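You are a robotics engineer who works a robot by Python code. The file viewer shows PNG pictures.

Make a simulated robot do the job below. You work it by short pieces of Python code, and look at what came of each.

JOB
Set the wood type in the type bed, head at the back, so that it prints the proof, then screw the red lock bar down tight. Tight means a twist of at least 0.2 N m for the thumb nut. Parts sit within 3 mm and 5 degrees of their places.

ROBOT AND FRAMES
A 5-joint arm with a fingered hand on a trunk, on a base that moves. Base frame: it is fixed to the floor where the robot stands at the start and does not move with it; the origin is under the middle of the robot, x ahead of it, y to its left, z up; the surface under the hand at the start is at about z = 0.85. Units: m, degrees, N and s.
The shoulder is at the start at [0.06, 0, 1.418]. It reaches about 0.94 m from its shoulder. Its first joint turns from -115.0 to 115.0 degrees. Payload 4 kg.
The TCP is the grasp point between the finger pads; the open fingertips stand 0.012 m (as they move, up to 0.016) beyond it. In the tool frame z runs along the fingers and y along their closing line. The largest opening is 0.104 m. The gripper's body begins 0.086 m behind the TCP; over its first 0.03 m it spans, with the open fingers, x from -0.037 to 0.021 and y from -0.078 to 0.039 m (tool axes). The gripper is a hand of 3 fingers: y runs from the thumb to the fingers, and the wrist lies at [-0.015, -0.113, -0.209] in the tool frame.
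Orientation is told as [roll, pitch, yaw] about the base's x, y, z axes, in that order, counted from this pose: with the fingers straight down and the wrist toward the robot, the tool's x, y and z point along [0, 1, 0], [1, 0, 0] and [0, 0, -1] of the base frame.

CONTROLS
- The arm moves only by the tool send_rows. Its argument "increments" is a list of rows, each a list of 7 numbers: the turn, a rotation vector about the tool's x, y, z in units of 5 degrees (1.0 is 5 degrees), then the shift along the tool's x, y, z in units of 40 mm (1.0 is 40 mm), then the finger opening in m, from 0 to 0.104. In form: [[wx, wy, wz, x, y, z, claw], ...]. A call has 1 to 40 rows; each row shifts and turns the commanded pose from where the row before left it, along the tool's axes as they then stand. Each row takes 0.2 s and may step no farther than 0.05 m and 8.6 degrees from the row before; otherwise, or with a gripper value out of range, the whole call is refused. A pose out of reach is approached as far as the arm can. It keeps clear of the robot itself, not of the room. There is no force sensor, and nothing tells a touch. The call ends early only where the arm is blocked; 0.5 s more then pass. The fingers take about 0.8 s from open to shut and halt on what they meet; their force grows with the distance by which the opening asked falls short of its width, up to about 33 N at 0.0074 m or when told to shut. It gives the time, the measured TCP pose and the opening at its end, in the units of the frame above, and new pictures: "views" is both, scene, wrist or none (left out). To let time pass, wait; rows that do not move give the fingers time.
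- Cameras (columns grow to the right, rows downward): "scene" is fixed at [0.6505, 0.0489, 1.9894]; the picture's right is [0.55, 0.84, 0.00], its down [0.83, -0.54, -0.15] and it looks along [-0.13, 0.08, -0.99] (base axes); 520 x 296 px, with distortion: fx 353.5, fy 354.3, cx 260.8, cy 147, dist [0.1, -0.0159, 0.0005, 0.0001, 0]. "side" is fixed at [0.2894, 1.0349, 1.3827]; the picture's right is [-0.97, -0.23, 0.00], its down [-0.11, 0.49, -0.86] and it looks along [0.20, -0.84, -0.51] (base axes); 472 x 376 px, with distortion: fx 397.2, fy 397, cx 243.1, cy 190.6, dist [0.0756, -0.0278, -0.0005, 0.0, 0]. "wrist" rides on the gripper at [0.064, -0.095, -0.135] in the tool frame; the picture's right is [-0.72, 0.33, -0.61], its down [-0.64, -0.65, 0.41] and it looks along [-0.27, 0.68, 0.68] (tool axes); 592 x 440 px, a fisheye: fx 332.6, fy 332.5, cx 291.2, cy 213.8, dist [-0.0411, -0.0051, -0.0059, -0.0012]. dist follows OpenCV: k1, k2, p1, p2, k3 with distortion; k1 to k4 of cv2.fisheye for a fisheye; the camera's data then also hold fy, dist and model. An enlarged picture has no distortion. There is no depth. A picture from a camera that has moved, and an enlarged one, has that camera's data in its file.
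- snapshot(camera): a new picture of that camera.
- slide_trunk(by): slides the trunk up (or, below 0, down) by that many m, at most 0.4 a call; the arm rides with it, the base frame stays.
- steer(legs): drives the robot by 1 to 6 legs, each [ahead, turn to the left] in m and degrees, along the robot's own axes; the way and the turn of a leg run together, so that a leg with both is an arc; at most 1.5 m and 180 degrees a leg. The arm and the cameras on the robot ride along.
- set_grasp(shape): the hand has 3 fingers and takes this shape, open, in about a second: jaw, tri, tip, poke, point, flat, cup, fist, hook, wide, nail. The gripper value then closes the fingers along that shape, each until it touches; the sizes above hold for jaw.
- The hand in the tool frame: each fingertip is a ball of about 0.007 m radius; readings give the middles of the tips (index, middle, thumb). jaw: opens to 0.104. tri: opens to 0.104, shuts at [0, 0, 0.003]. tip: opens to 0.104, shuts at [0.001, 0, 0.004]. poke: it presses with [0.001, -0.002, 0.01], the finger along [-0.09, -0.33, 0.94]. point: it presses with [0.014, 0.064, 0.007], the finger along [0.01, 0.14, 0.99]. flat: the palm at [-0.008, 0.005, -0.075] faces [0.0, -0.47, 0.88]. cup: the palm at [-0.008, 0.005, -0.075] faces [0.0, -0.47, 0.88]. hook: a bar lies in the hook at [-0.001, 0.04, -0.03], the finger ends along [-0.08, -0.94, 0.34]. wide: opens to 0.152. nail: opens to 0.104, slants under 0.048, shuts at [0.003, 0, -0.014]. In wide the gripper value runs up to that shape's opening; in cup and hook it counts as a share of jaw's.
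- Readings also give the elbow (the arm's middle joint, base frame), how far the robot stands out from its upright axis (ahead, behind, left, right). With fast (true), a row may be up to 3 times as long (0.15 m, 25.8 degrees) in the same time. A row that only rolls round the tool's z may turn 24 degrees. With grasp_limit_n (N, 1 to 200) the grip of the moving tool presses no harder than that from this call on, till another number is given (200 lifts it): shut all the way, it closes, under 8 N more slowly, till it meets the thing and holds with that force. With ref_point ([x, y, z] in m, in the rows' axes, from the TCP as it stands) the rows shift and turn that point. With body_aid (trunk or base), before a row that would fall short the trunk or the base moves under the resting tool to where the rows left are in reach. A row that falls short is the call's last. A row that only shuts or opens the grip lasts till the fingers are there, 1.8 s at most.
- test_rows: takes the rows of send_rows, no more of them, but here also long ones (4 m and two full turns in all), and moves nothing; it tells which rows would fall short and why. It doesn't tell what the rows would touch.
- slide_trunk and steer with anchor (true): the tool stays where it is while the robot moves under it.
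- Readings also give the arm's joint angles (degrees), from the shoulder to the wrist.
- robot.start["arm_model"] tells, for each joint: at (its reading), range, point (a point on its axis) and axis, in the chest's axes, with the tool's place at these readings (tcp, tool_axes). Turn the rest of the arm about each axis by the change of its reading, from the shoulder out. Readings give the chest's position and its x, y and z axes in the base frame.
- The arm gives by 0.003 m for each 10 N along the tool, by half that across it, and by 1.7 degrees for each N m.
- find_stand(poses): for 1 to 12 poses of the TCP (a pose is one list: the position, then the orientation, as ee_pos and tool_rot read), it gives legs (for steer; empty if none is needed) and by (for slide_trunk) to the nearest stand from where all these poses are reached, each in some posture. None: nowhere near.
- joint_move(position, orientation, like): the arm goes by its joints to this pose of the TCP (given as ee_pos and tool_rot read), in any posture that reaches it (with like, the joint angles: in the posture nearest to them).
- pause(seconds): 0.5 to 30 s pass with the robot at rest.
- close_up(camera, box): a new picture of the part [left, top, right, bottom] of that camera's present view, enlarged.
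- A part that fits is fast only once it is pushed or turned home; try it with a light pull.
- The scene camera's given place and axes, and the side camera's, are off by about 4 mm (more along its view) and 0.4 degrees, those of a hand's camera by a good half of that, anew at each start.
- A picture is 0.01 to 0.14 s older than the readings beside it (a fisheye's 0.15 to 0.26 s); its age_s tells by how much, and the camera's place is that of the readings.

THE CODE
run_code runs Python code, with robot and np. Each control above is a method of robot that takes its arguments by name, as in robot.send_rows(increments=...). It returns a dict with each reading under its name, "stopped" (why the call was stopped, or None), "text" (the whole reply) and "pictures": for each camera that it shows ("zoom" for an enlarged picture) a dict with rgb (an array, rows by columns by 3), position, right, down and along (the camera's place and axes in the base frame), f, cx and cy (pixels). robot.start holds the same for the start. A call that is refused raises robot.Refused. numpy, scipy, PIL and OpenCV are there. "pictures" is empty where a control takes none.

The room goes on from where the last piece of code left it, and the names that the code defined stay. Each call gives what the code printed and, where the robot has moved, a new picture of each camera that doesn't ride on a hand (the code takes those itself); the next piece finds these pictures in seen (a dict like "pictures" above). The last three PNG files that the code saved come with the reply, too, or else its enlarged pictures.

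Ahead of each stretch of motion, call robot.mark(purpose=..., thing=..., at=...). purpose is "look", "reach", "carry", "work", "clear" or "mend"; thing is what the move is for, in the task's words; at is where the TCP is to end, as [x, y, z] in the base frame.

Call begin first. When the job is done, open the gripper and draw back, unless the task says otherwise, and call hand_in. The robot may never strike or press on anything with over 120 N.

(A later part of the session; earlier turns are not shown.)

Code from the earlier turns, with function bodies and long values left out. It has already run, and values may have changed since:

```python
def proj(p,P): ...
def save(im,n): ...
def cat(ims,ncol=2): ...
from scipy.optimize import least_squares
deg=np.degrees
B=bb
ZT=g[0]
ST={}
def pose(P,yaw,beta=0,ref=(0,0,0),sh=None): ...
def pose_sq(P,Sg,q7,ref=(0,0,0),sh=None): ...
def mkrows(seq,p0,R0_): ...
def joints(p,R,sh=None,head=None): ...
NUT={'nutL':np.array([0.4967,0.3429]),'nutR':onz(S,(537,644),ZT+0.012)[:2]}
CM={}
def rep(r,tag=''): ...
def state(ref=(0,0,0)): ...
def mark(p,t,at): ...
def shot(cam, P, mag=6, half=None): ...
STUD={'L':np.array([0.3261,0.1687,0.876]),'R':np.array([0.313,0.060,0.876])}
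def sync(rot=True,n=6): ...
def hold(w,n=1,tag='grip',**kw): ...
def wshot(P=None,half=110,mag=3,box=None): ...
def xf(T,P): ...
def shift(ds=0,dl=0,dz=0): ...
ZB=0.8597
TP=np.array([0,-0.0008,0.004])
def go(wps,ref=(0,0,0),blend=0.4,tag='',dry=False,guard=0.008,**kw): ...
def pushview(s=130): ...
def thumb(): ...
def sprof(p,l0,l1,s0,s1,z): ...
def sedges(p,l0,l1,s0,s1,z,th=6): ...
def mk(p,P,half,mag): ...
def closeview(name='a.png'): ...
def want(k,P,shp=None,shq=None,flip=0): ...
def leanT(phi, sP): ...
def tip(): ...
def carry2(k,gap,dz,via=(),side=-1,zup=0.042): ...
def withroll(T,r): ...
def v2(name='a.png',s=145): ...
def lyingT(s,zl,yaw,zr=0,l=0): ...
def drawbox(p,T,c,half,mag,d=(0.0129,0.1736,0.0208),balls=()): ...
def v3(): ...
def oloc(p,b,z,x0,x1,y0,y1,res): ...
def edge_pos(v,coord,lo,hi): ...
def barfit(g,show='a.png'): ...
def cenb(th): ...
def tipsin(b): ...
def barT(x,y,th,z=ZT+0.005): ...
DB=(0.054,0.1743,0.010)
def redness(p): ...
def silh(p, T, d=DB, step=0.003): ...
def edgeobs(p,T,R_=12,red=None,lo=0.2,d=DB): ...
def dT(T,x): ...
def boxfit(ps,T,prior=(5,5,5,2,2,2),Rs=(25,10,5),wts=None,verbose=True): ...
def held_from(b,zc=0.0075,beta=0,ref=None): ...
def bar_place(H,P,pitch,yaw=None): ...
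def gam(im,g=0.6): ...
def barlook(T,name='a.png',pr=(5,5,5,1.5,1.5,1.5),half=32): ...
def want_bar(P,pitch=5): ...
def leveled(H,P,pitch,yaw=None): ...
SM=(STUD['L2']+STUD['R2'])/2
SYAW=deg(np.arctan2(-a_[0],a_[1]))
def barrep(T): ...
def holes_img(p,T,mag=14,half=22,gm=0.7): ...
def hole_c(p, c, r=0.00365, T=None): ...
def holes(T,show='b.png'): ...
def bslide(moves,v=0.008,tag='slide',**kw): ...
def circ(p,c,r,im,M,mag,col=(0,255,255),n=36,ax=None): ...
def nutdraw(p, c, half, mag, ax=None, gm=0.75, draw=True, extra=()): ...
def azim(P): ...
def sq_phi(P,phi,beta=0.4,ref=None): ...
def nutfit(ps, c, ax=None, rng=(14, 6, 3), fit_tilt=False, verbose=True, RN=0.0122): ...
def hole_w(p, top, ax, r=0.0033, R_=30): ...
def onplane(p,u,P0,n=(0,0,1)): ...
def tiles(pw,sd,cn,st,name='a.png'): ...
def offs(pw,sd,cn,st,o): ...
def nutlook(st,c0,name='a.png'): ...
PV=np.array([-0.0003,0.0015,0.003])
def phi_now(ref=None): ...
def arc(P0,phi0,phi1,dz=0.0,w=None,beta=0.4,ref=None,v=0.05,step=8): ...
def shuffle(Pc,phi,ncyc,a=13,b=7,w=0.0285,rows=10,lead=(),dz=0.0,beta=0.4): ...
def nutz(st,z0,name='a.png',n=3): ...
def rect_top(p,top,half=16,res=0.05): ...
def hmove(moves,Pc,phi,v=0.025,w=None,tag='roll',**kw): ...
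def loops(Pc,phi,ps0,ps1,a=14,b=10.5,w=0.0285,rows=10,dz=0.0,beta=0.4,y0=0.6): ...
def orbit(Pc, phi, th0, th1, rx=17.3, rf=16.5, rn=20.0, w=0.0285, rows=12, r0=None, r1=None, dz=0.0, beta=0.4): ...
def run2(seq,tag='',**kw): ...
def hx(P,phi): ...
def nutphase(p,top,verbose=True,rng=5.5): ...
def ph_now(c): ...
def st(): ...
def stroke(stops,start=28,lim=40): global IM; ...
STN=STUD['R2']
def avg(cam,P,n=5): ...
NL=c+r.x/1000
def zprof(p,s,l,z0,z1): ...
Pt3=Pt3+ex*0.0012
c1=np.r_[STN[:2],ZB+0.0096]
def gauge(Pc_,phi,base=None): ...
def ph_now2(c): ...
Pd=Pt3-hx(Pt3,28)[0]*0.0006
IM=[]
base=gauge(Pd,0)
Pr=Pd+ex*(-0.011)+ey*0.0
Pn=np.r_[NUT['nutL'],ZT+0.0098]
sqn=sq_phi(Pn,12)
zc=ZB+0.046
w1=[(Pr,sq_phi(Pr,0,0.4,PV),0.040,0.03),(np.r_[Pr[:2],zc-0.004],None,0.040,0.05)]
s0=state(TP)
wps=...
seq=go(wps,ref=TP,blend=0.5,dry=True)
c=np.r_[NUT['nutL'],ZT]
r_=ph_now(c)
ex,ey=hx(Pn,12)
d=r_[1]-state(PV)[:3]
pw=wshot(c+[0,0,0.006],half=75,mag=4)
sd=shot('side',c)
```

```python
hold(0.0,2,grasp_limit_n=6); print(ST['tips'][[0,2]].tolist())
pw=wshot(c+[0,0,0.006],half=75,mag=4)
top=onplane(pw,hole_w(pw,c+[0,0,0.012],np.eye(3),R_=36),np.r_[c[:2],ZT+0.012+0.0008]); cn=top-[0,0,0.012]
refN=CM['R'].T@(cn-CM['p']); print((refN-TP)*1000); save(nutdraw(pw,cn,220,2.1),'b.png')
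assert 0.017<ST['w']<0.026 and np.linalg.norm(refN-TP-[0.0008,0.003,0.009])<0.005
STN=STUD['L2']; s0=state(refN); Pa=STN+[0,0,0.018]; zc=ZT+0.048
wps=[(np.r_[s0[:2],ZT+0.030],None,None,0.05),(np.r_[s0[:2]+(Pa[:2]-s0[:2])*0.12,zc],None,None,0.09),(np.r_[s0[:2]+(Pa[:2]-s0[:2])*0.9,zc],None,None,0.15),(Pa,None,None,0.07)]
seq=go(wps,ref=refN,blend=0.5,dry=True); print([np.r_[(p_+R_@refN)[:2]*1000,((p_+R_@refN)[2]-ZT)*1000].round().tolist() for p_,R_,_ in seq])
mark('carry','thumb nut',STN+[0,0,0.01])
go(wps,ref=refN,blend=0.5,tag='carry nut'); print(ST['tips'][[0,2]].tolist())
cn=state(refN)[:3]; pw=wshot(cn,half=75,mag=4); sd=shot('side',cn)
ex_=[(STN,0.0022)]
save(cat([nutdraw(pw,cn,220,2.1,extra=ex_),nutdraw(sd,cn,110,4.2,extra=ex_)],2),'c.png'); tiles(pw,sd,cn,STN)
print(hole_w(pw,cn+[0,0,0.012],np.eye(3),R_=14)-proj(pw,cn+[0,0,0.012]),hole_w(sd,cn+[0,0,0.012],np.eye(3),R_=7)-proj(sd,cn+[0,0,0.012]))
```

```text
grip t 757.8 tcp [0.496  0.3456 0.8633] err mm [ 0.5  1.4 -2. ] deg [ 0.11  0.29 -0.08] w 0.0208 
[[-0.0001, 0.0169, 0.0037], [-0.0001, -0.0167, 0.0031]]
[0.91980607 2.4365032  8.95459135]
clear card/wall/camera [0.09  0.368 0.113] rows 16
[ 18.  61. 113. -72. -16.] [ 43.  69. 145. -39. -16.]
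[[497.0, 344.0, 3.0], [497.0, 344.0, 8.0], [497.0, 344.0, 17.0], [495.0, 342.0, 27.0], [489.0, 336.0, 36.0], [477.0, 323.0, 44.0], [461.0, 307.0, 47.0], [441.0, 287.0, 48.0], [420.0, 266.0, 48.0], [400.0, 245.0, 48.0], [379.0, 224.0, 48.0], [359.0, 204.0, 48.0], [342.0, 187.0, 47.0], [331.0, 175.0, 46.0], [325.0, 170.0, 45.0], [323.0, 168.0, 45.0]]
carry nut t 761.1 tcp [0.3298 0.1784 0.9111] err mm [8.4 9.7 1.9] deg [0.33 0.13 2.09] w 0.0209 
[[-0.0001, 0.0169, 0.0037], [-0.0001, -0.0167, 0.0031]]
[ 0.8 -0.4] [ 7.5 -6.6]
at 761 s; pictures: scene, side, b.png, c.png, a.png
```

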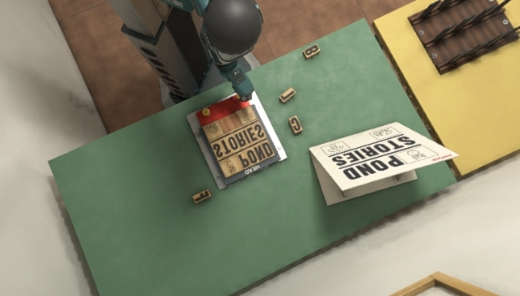

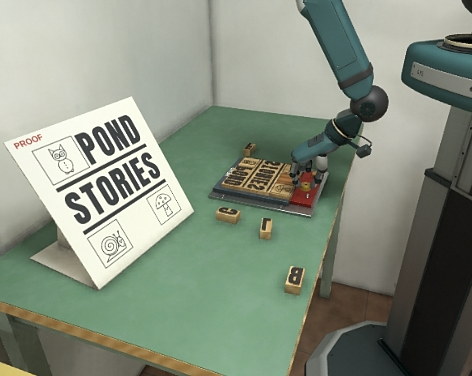

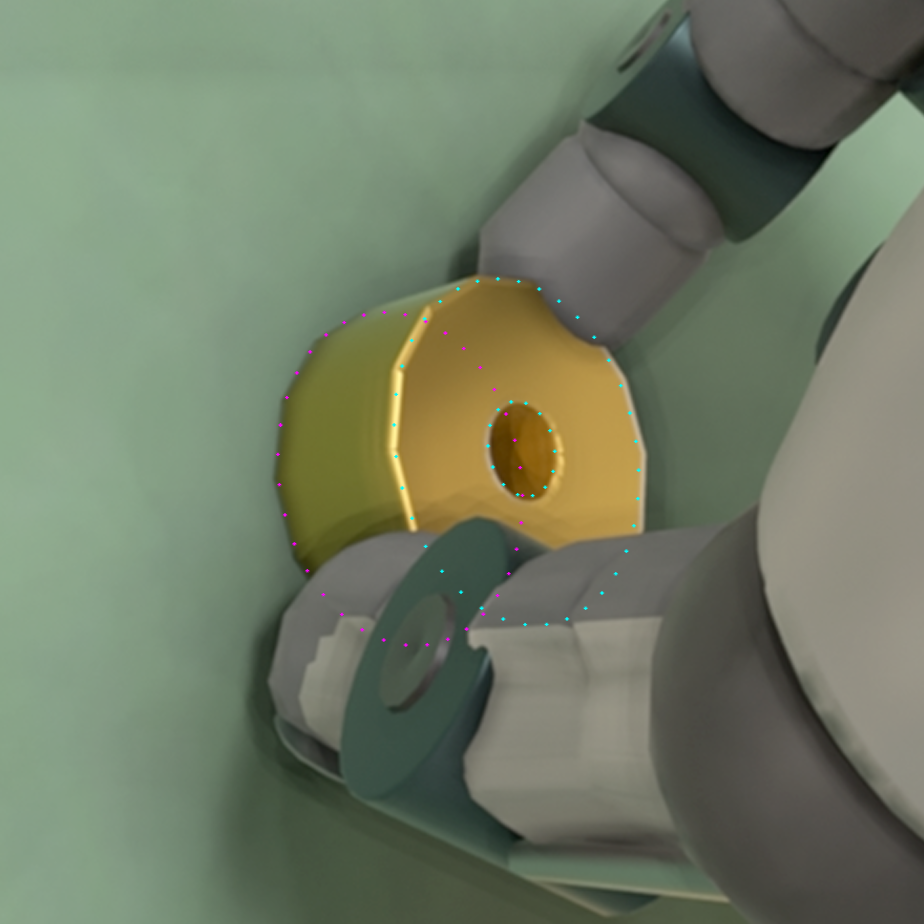

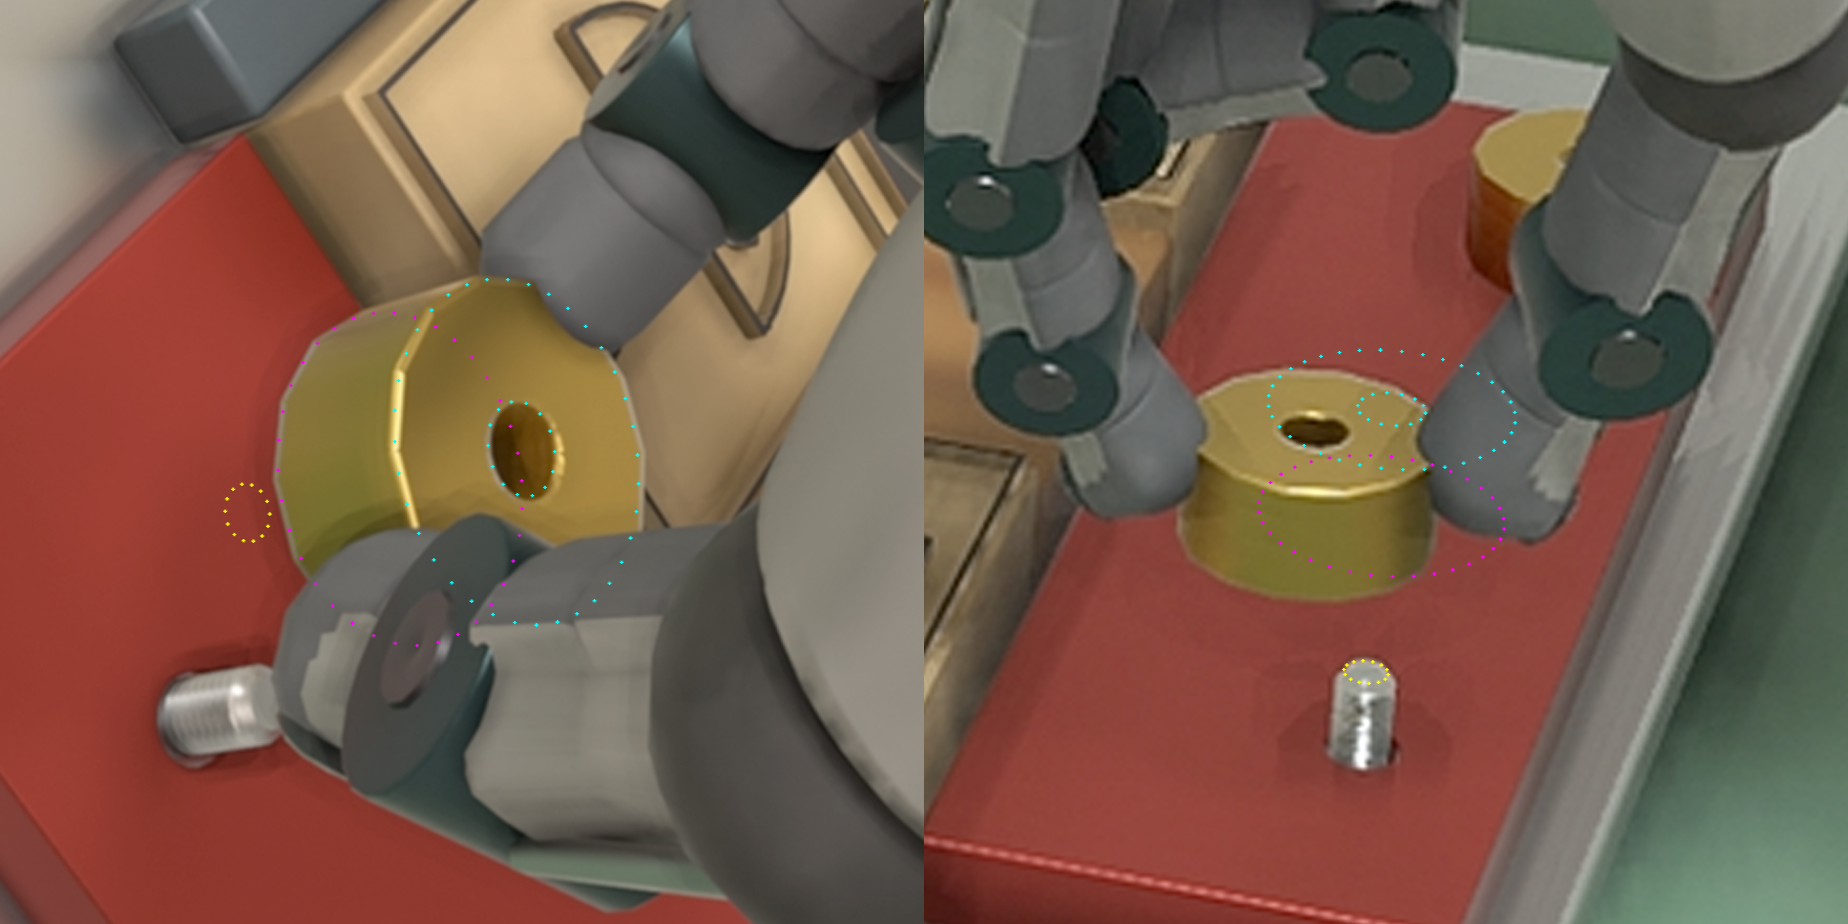

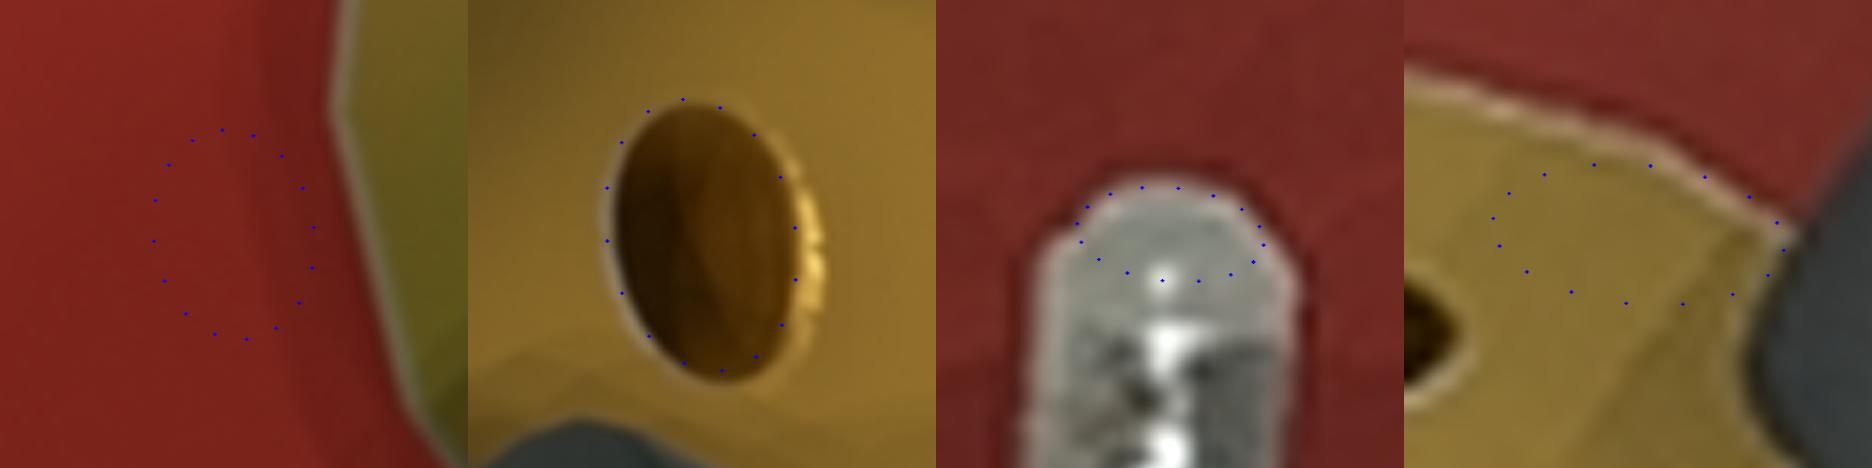

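```python
print(ST['r']['text'])
CMwant=dict(CM); CM['p'],CM['R']=ST['p'].copy(),ST['R'].copy(); sync(); print('commanded minus wanted',(CM['p']-CMwant['p'])*1000)
def tst(P,sq,ref):
    p_,R_=pose_sq(P,sq[0],sq[1],ref); t=robot.test_rows(increments=mkrows([(p_,R_,0.0)],CM['p'],CM['R']))['text']; return t[:t.find('fingertips')].strip(),np.round(joints(p_,R_),1)
sq0=state(refN)[3:5]
for dz in(0.018,0.008,0.0,-0.005): print(dz,tst(STN+[0,0,dz],s0[3:5],refN))
```

```text
time_s: 761.1
ee_pos: [0.3298, 0.1784, 0.9111]
tool_rot: [-9.2, 0.5, 6.0]
width: 0.0209
shape: tip
fingertips: [[-0.0001, 0.0169, 0.0037], [-0.0079, -0.0035, -0.0582], [-0.0001, -0.0167, 0.0031]]
joint angles: [41.2, 67.5, 0.0, 145.0, 0.0, -70.1, -15.5]
elbow: [0.3781, 0.1684, 1.4409]
out of reach, approached as far as the arm can: row 15 (row 15: the arm would meet the robot's body; short by 0.008 m and 1.0 degrees)
joints allow a turn about the tool's z of: [0.0, 0.0]
trunk travel left (down, up): [-0.858, 0.132]
robot x, y, heading: [-0.0015, 0.1728, 34.9]
stands out: [0.389, 0.286, 0.326, 0.326]
chest position: [-0.0012, 0.1699, 1.3446]
chest axes: [[0.8204, 0.5718, 0.0], [-0.5718, 0.8204, 0.0], [0.0, 0.0, 1.0]]
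sync mm [ 0.76  0.63 -1.42] deg [-0.26 -0.09  0.07]
commanded minus wanted [ 9.16573581 10.28654189  0.43564537]
0.018 ("would fall short: row 1 (row 1: the arm would meet the robot's body; short by 0.013 m and 2.0 degrees; the last pose is in reach with the trunk moved by 0.05 m; with body_aid the robot looks for a place from which the rows are in reach)", array([ 43.3,  68.6, 145.4, -71.6, -15.7]))
0.008 ("would fall short: row 1 (row 1: the arm would meet the robot's body; short by 0.014 m and 2.0 degrees; the last pose is in reach with the trunk moved by 0.05 m; with body_aid the robot looks for a place from which the rows are in reach)", array([ 43.3,  70.6, 144. , -72.2, -15.7]))
0.0 ('every row is in reach', array([ 43.3,  72.1, 142.8, -72.5, -15.7]))
-0.005 ('every row is in reach', array([ 43.3,  73.1, 142. , -72.7, -15.7]))
at 761 s; pictures: scene, side
```

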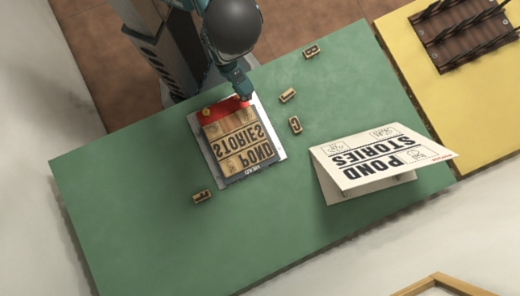

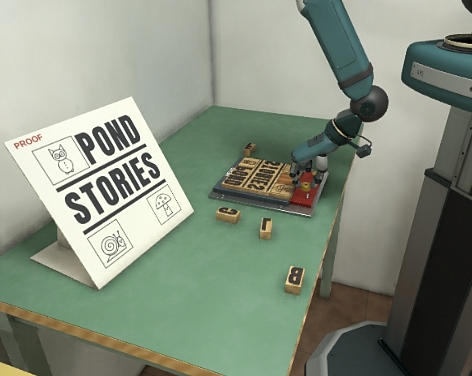

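```python
def tpose(p_,R_):
    t=robot.test_rows(increments=mkrows([(p_,R_,0.03)],CM['p'],CM['R']))['text']; return 'ok' if t.startswith('every') else t[t.find('(row 1')+8:][:62]
Pc_=STN+[0,0,0.001]; sh0=ST['sh'].copy()
for dzt in(0.05,0.09,0.12):
    o=np.array([0,0,-dzt]); out=[]
    for nm,P,phi in(('above',Pc_+[0,0,0.027],12),('near',Pc_-hx(Pc_,10)[1]*0.042,10),('nearL',Pc_-hx(Pc_,10)[1]*0.034+hx(Pc_,10)[0]*0.014,10),('nearR',Pc_-hx(Pc_,10)[1]*0.034-hx(Pc_,10)[0]*0.014,10),('near0',Pc_-hx(Pc_,0)[1]*0.042,0),('+30',Pc_,30),('-34',Pc_,-34)):
        p_,R_=pose(P+o,azim(Pc_)+phi,0.4,PV); out.append((nm,tpose(p_,R_),np.round(joints(p_,R_)[1:4]).tolist()))
    print(dzt); [print('   ',x) for x in out]
```

```text
0.05
    ('above', 'ok', [78.0, 138.0, -74.0])
    ('near', 'ok', [87.0, 137.0, -82.0])
    ('nearL', 'ok', [86.0, 136.0, -80.0])
    ('nearR', 'ok', [86.0, 136.0, -80.0])
    ('near0', 'ok', [87.0, 137.0, -80.0])
    ('+30', 'ok', [87.0, 133.0, -82.0])
    ('-34', 'ok', [90.0, 132.0, -84.0])
0.09
    ('above', 'ok', [85.0, 131.0, -74.0])
    ('near', 'ok', [94.0, 130.0, -81.0])
    ('nearL', 'ok', [93.0, 129.0, -79.0])
    ('nearR', 'ok', [93.0, 129.0, -80.0])
    ('near0', 'ok', [93.0, 130.0, -80.0])
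    ('+30', 'ok', [93.0, 126.0, -81.0])
    ('-34', 'ok', [96.0, 125.0, -83.0])
0.12
    ('above', 'ok', [90.0, 126.0, -74.0])
    ('near', 'ok', [98.0, 124.0, -80.0])
    ('nearL', 'ok', [97.0, 124.0, -78.0])
    ('nearR', 'ok', [97.0, 123.0, -79.0])
    ('near0', 'ok', [98.0, 124.0, -79.0])
    ('+30', 'ok', [97.0, 120.0, -80.0])
    ('-34', 'ok', [100.0, 119.0, -82.0])
at 761 s; pictures: scene, side
```

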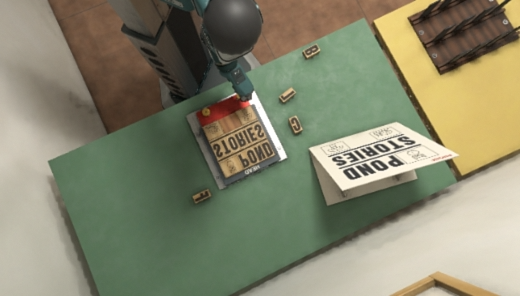

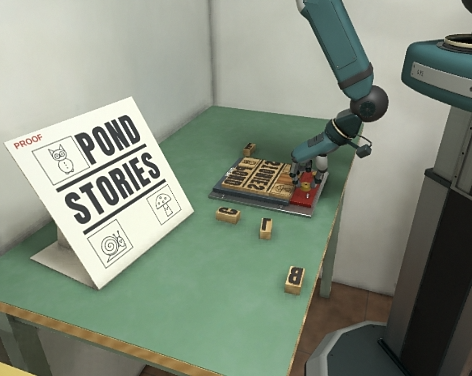

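```python
sqN=s0[3:5].copy(); mark('carry','thumb nut',STN+[0,0,0.01])
r=robot.slide_trunk(by=0.06,anchor=True); rep(r,'trunk'); CM['p'],CM['R']=ST['p'].copy(),ST['R'].copy(); sync(); print(ST['sh'],sh0)
go([(Pa,sqN,None,0.04)],ref=refN,blend=0.3,tag='over stud')
cn=state(refN)[:3]; pw=wshot(cn,half=75,mag=4); sd=shot('side',cn)
save(cat([nutdraw(pw,cn,220,2.1,extra=ex_),nutdraw(sd,cn,110,4.2,extra=ex_)],2),'c.png'); tiles(pw,sd,cn,STN)
print(hole_w(pw,cn+[0,0,0.012],np.eye(3),R_=14)-proj(pw,cn+[0,0,0.012]),hole_w(sd,cn+[0,0,0.012],np.eye(3),R_=7)-proj(sd,cn+[0,0,0.012]))
```

```text
trunk t 762.7 tcp [0.3299 0.1791 0.9097] err mm [-0.7  0.1  0. ] deg [ 0.16  0.08 -0.07] w 0.0209 
sync mm [-0.   -0.73  0.64] deg [-0.16 -0.08  0.06]
[0.047832 0.205052 1.402794] [0.047832 0.205052 1.3446  ]
over stud t 763.7 tcp [0.3208 0.1687 0.9092] err mm [-0.6 -0.  -0. ] deg [0.12 0.21 0.19] w 0.0209 
[ 1.2 -0.5] [3.1 0. ]
at 764 s; pictures: scene, side, c.png, a.png
```

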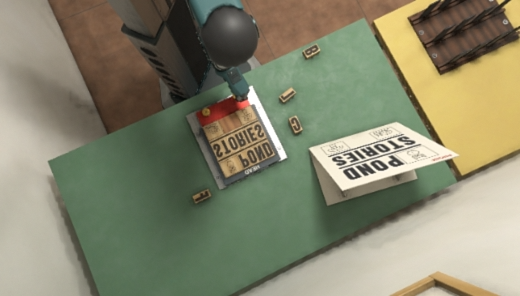

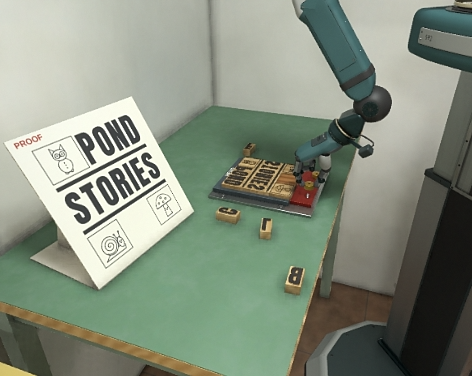

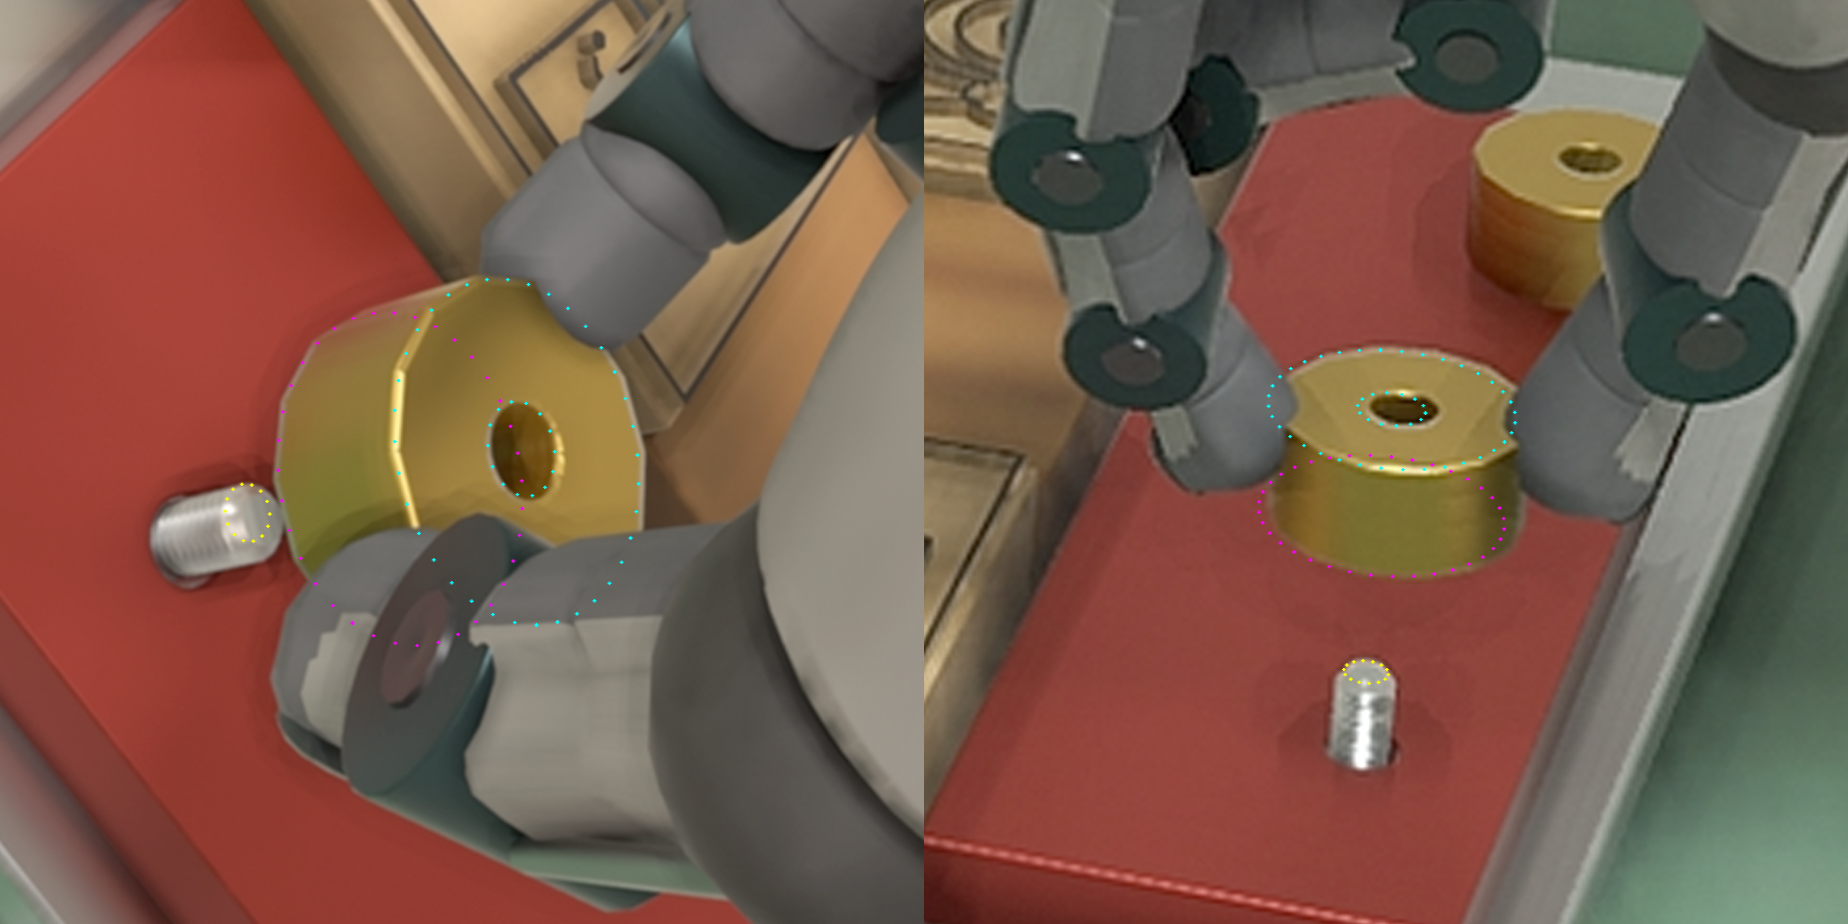

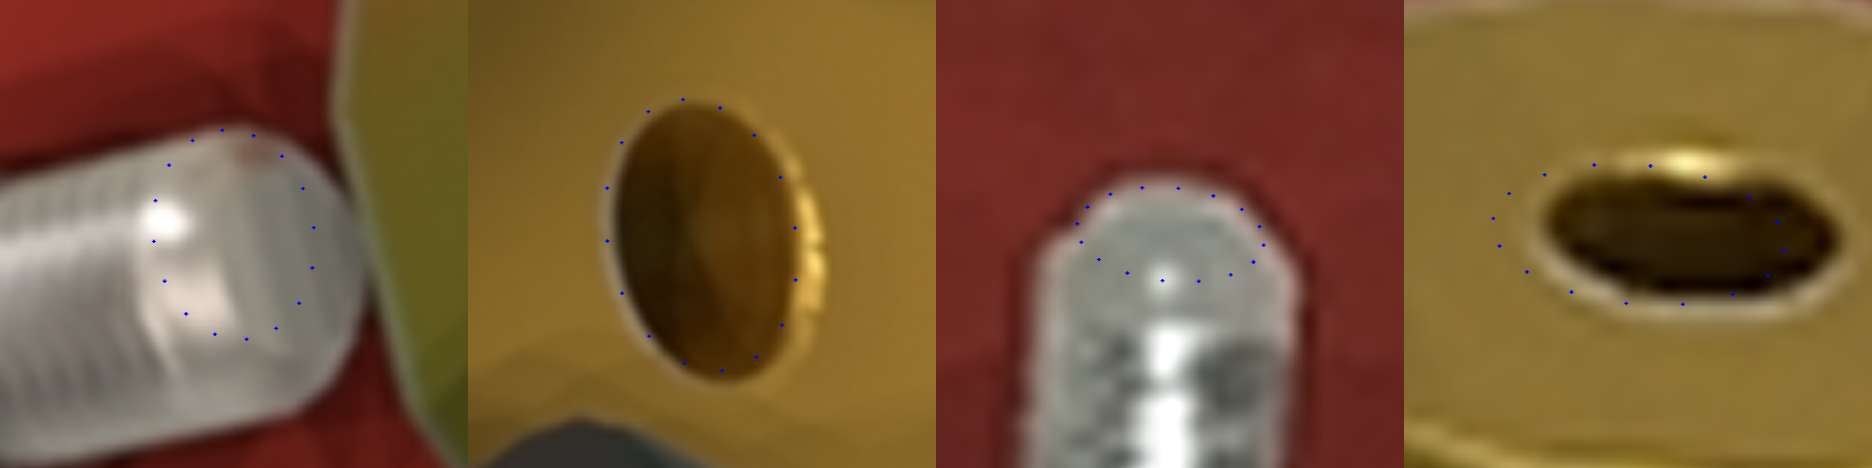

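```python
dn=offs(pw,sd,cn,STN,[(7.3,2.9),(1.2,0.8),(-0.1,-0.2),(3.0,0.0)]); print(dn*1000)
Pst=STN-dn
go([(Pst+[0,0,0.004],None,None,0.03),(Pst+[0,0,-0.003],None,None,0.012)],ref=refN,blend=0.3,tag='set nut'); print(ST['tips'][[0,2]].tolist())
c1,pw,sd=nutlook(STN,STN-[0,0,0.002])
```

```text
cam [-0.87  1.58  0.5 ] nut [-1.27  1.71  1.08] stud [ 0.05 -0.07  0.05] res [-0.1 -0.   0.1  0.   0.   0.  -0.   0.1] sd [0.16 0.23 0.23]
[-1.3216653   1.77876239  1.03243243]
set nut t 765.4 tcp [0.3213 0.1655 0.8895] err mm [-1.4 -1.5  2.3] deg [ 0.03  0.1  -0.09] w 0.0209 
[[-0.0001, 0.0169, 0.0037], [-0.0001, -0.0167, 0.0031]]
side view: x off -0.82 nut bottom below stud top -1.57 over bar 10.18
at 765 s; pictures: scene, side, a.png
```

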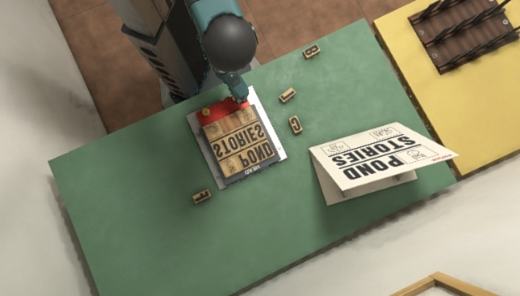

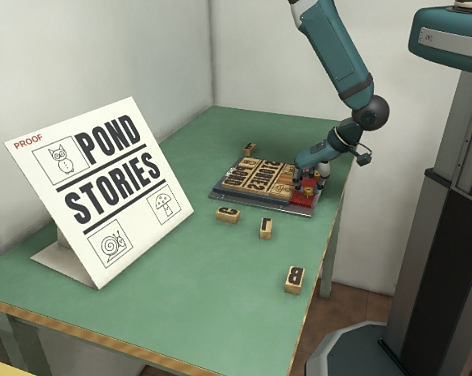

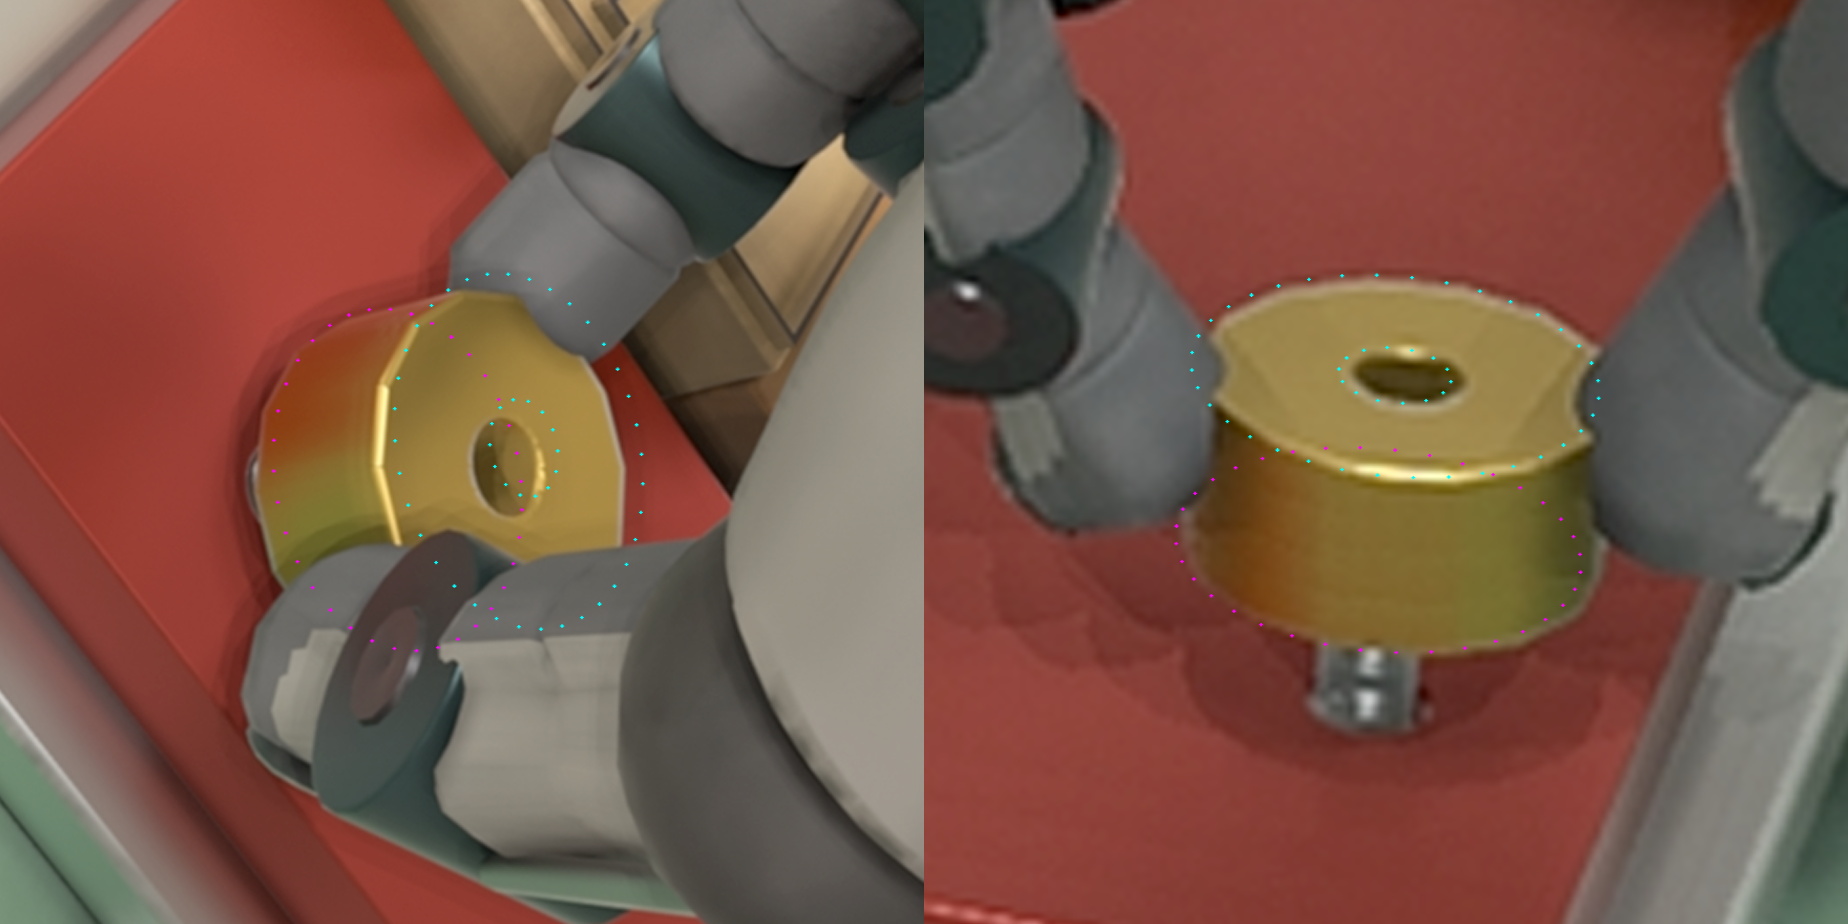

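```python
P0=state(refN)[:3]
go([(P0+[0.0009,0.0027,0.0008],None,None,0.006)],ref=refN,blend=0.2,tag='find stud'); print(ST['tips'][[0,2]].tolist())
c1,pw,sd=nutlook(STN,STN-[0,0,0.001])
```

```text
find stud t 766.3 tcp [0.323  0.1686 0.8889] err mm [-0.6 -1.1  0.9] deg [-0.06 -0.   -0.07] w 0.0208 
[[-0.0001, 0.0169, 0.0037], [-0.0013, -0.0162, 0.0025]]
side view: x off 0.1 nut bottom below stud top -0.67 over bar 9.27
at 766 s; pictures: scene, side, a.png
```

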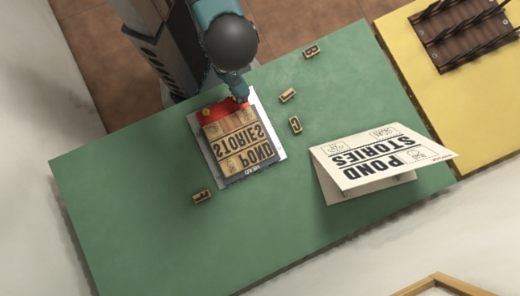

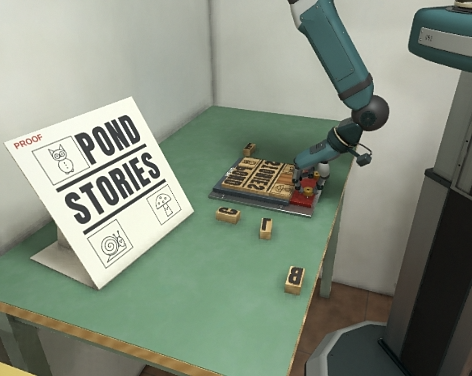

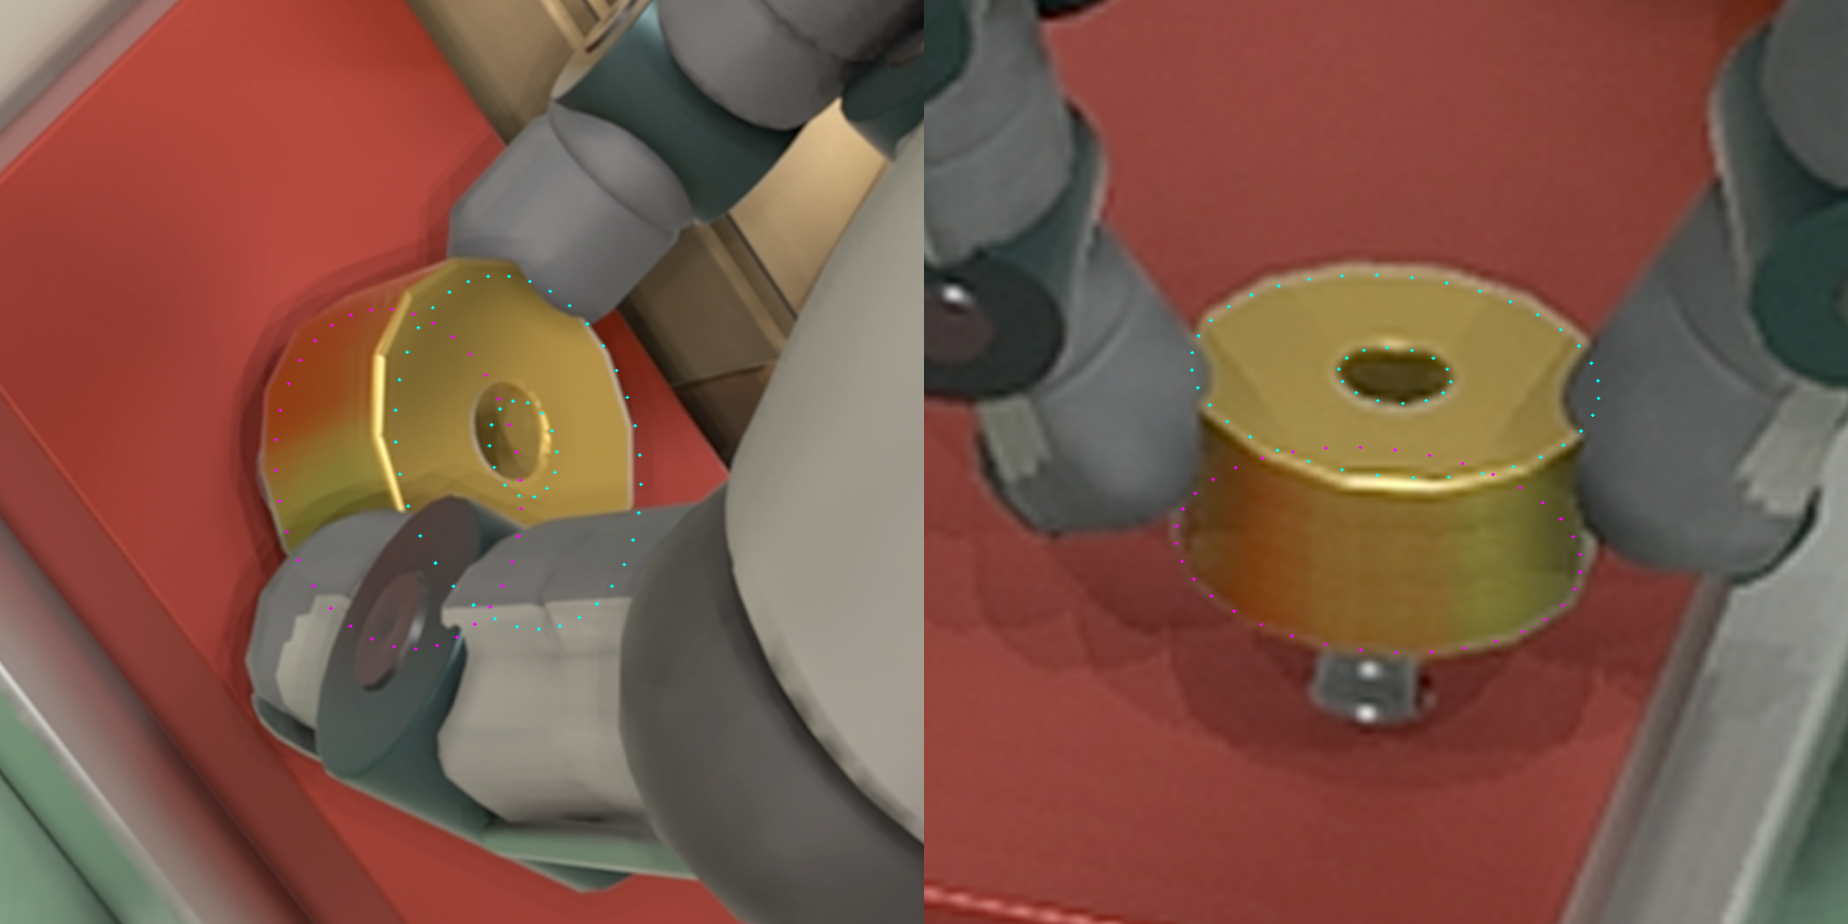

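```python
Tb=barT(*(SM+shift(-11.1,0,0))[:2],SYAW,ZB+0.005)
sc=shot('scene',Tb[:3,3],half=40); sd2=shot('side',Tb[:3,3],half=48); Tb=boxfit([sc,sd2],Tb,prior=(1,1,0.3,0.05,0.05,0.5),Rs=(6,4,3))
pwb=wshot(box=(20,90,460,440)); Tw=boxfit([pwb],Tb,prior=(4,4,4,0.25,0.25,0.25),Rs=(25,10,5)); E=Tb@np.linalg.inv(Tw)
hand_err=xf(E,state(refN)[None,:3])[0]-state(refN)[:3]; print('hand minus command',(hand_err*1000).round(2))
pw=wshot(c1,half=75,mag=4); u=hole_w(pw,state(refN)[:3]+[0,0,0.012],np.eye(3),R_=30); sd=avg('side',c1,3); us=hole_w(sd,c1+[0,0,0.012],np.eye(3),R_=9)
Ei=np.linalg.inv(E); t0=c1+[0,0,0.012]
r=least_squares(lambda x:np.r_[(proj(pw,xf(Ei,(t0+x/1000)[None])[0])-u)/2,(proj(sd,t0+x/1000)-us)/0.4],np.zeros(3)); print('nut top centre from the stud top',((t0+r.x/1000-STN)*1000).round(2),r.fun.round(1))
save(drawbox(pwb,Tw,c1,520,1.1,d=DB),'a.png')
```

```text
fit dx [-0.02  0.03 -0.43  0.    0.    0.39] n [61, 25] res px 0.16
fit dx [ 1.54  1.78 -1.3  -0.05  0.01  0.05] n [35] res px 0.04
hand minus command [-1.7  -1.58  1.34]
nut top centre from the stud top [ 0.03 -1.19 12.04] [ 0.4 -0.1  0.1  0.2]
at 766 s; pictures: a.png
```

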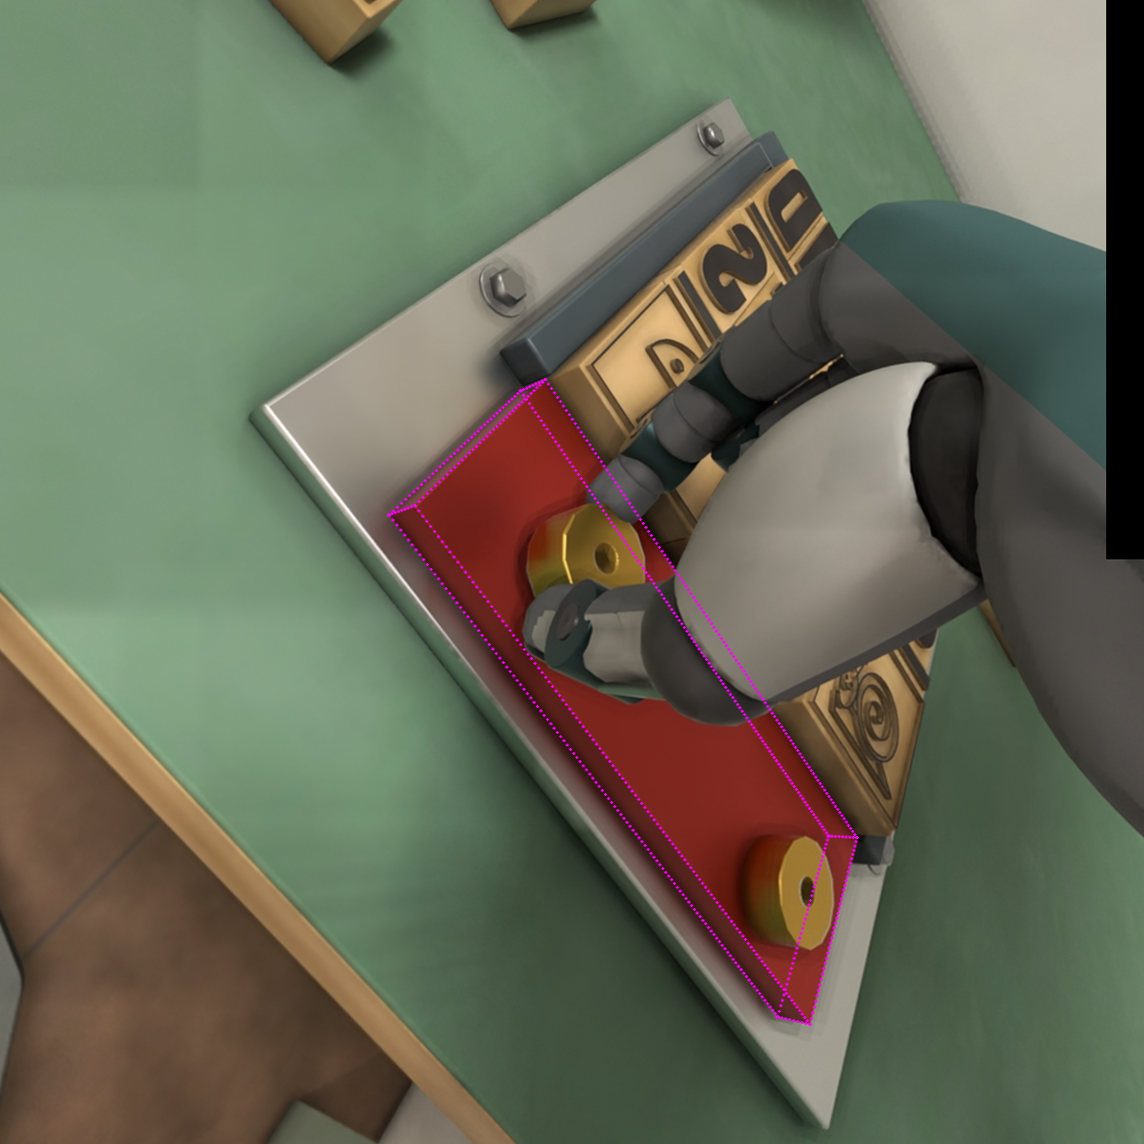

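```python
def nutpose(show='a.png'):
    pwb=wshot(box=(20,90,460,440)); Tw=boxfit([pwb],Tb,prior=(4,4,4,0.25,0.25,0.25),Rs=(25,10,5)); Ei=Tw@np.linalg.inv(Tb)
    t0=state(refN)[:3]+[0,0,0.012]; pw=wshot(t0,half=75,mag=4); u=hole_w(pw,t0,np.eye(3),R_=30); t1=xf(np.linalg.inv(Ei),t0[None])[0]; sd=avg('side',t1,3); us=hole_w(sd,t1,np.eye(3),R_=9)
    r=least_squares(lambda x:np.r_[(proj(pw,xf(Ei,(t1+x/1000)[None])[0])-u)/2,(proj(sd,t1+x/1000)-us)/0.4],np.zeros(3)); top=t1+r.x/1000
    cb,A=nutfit([sd],top-[0,0,0.012],rng=(5,3),fit_tilt=True,RN=0.0124); bot=top-0.012*A[:,2]
    print('top',((top-STN)*1000).round(2),'axis',A[:,2].round(3),'bottom',((bot-STN)*1000).round(2))
    save(cat([nutdraw(pw,xf(Ei,bot[None])[0],220,2.1,ax=A),nutdraw(sd,bot,66,7,ax=A)],2),show); return bot,A
P0=state(refN)[:3]
go([(P0+[0,0.0003,0.0025],None,None,0.008),(P0+[0,0.0014,0.0027],None,None,0.008)],ref=refN,blend=0.2,tag='unload'); print(ST['tips'][[0,2]].tolist())
bot,A=nutpose()
```

```text
unload t 767.5 tcp [0.3232 0.1712 0.891 ] err mm [-0.4  0.1  0.3] deg [-0.07  0.09  0.15] w 0.0208 
[[-0.0001, 0.0169, 0.0037], [-0.0006, -0.0169, 0.0029]]
fit dx [ 0.41  0.19 -0.27  0.   -0.01 -0.  ] n [20] res px 0.0
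nut fit [-0.26 -0.26  0.11 -1.11  0.97] n [58] res mm 0.054
top [ 1.09  2.3  12.68] axis [0.017 0.019 1.   ] bottom [0.88 2.06 0.68]
at 767 s; pictures: scene, side, a.png
```

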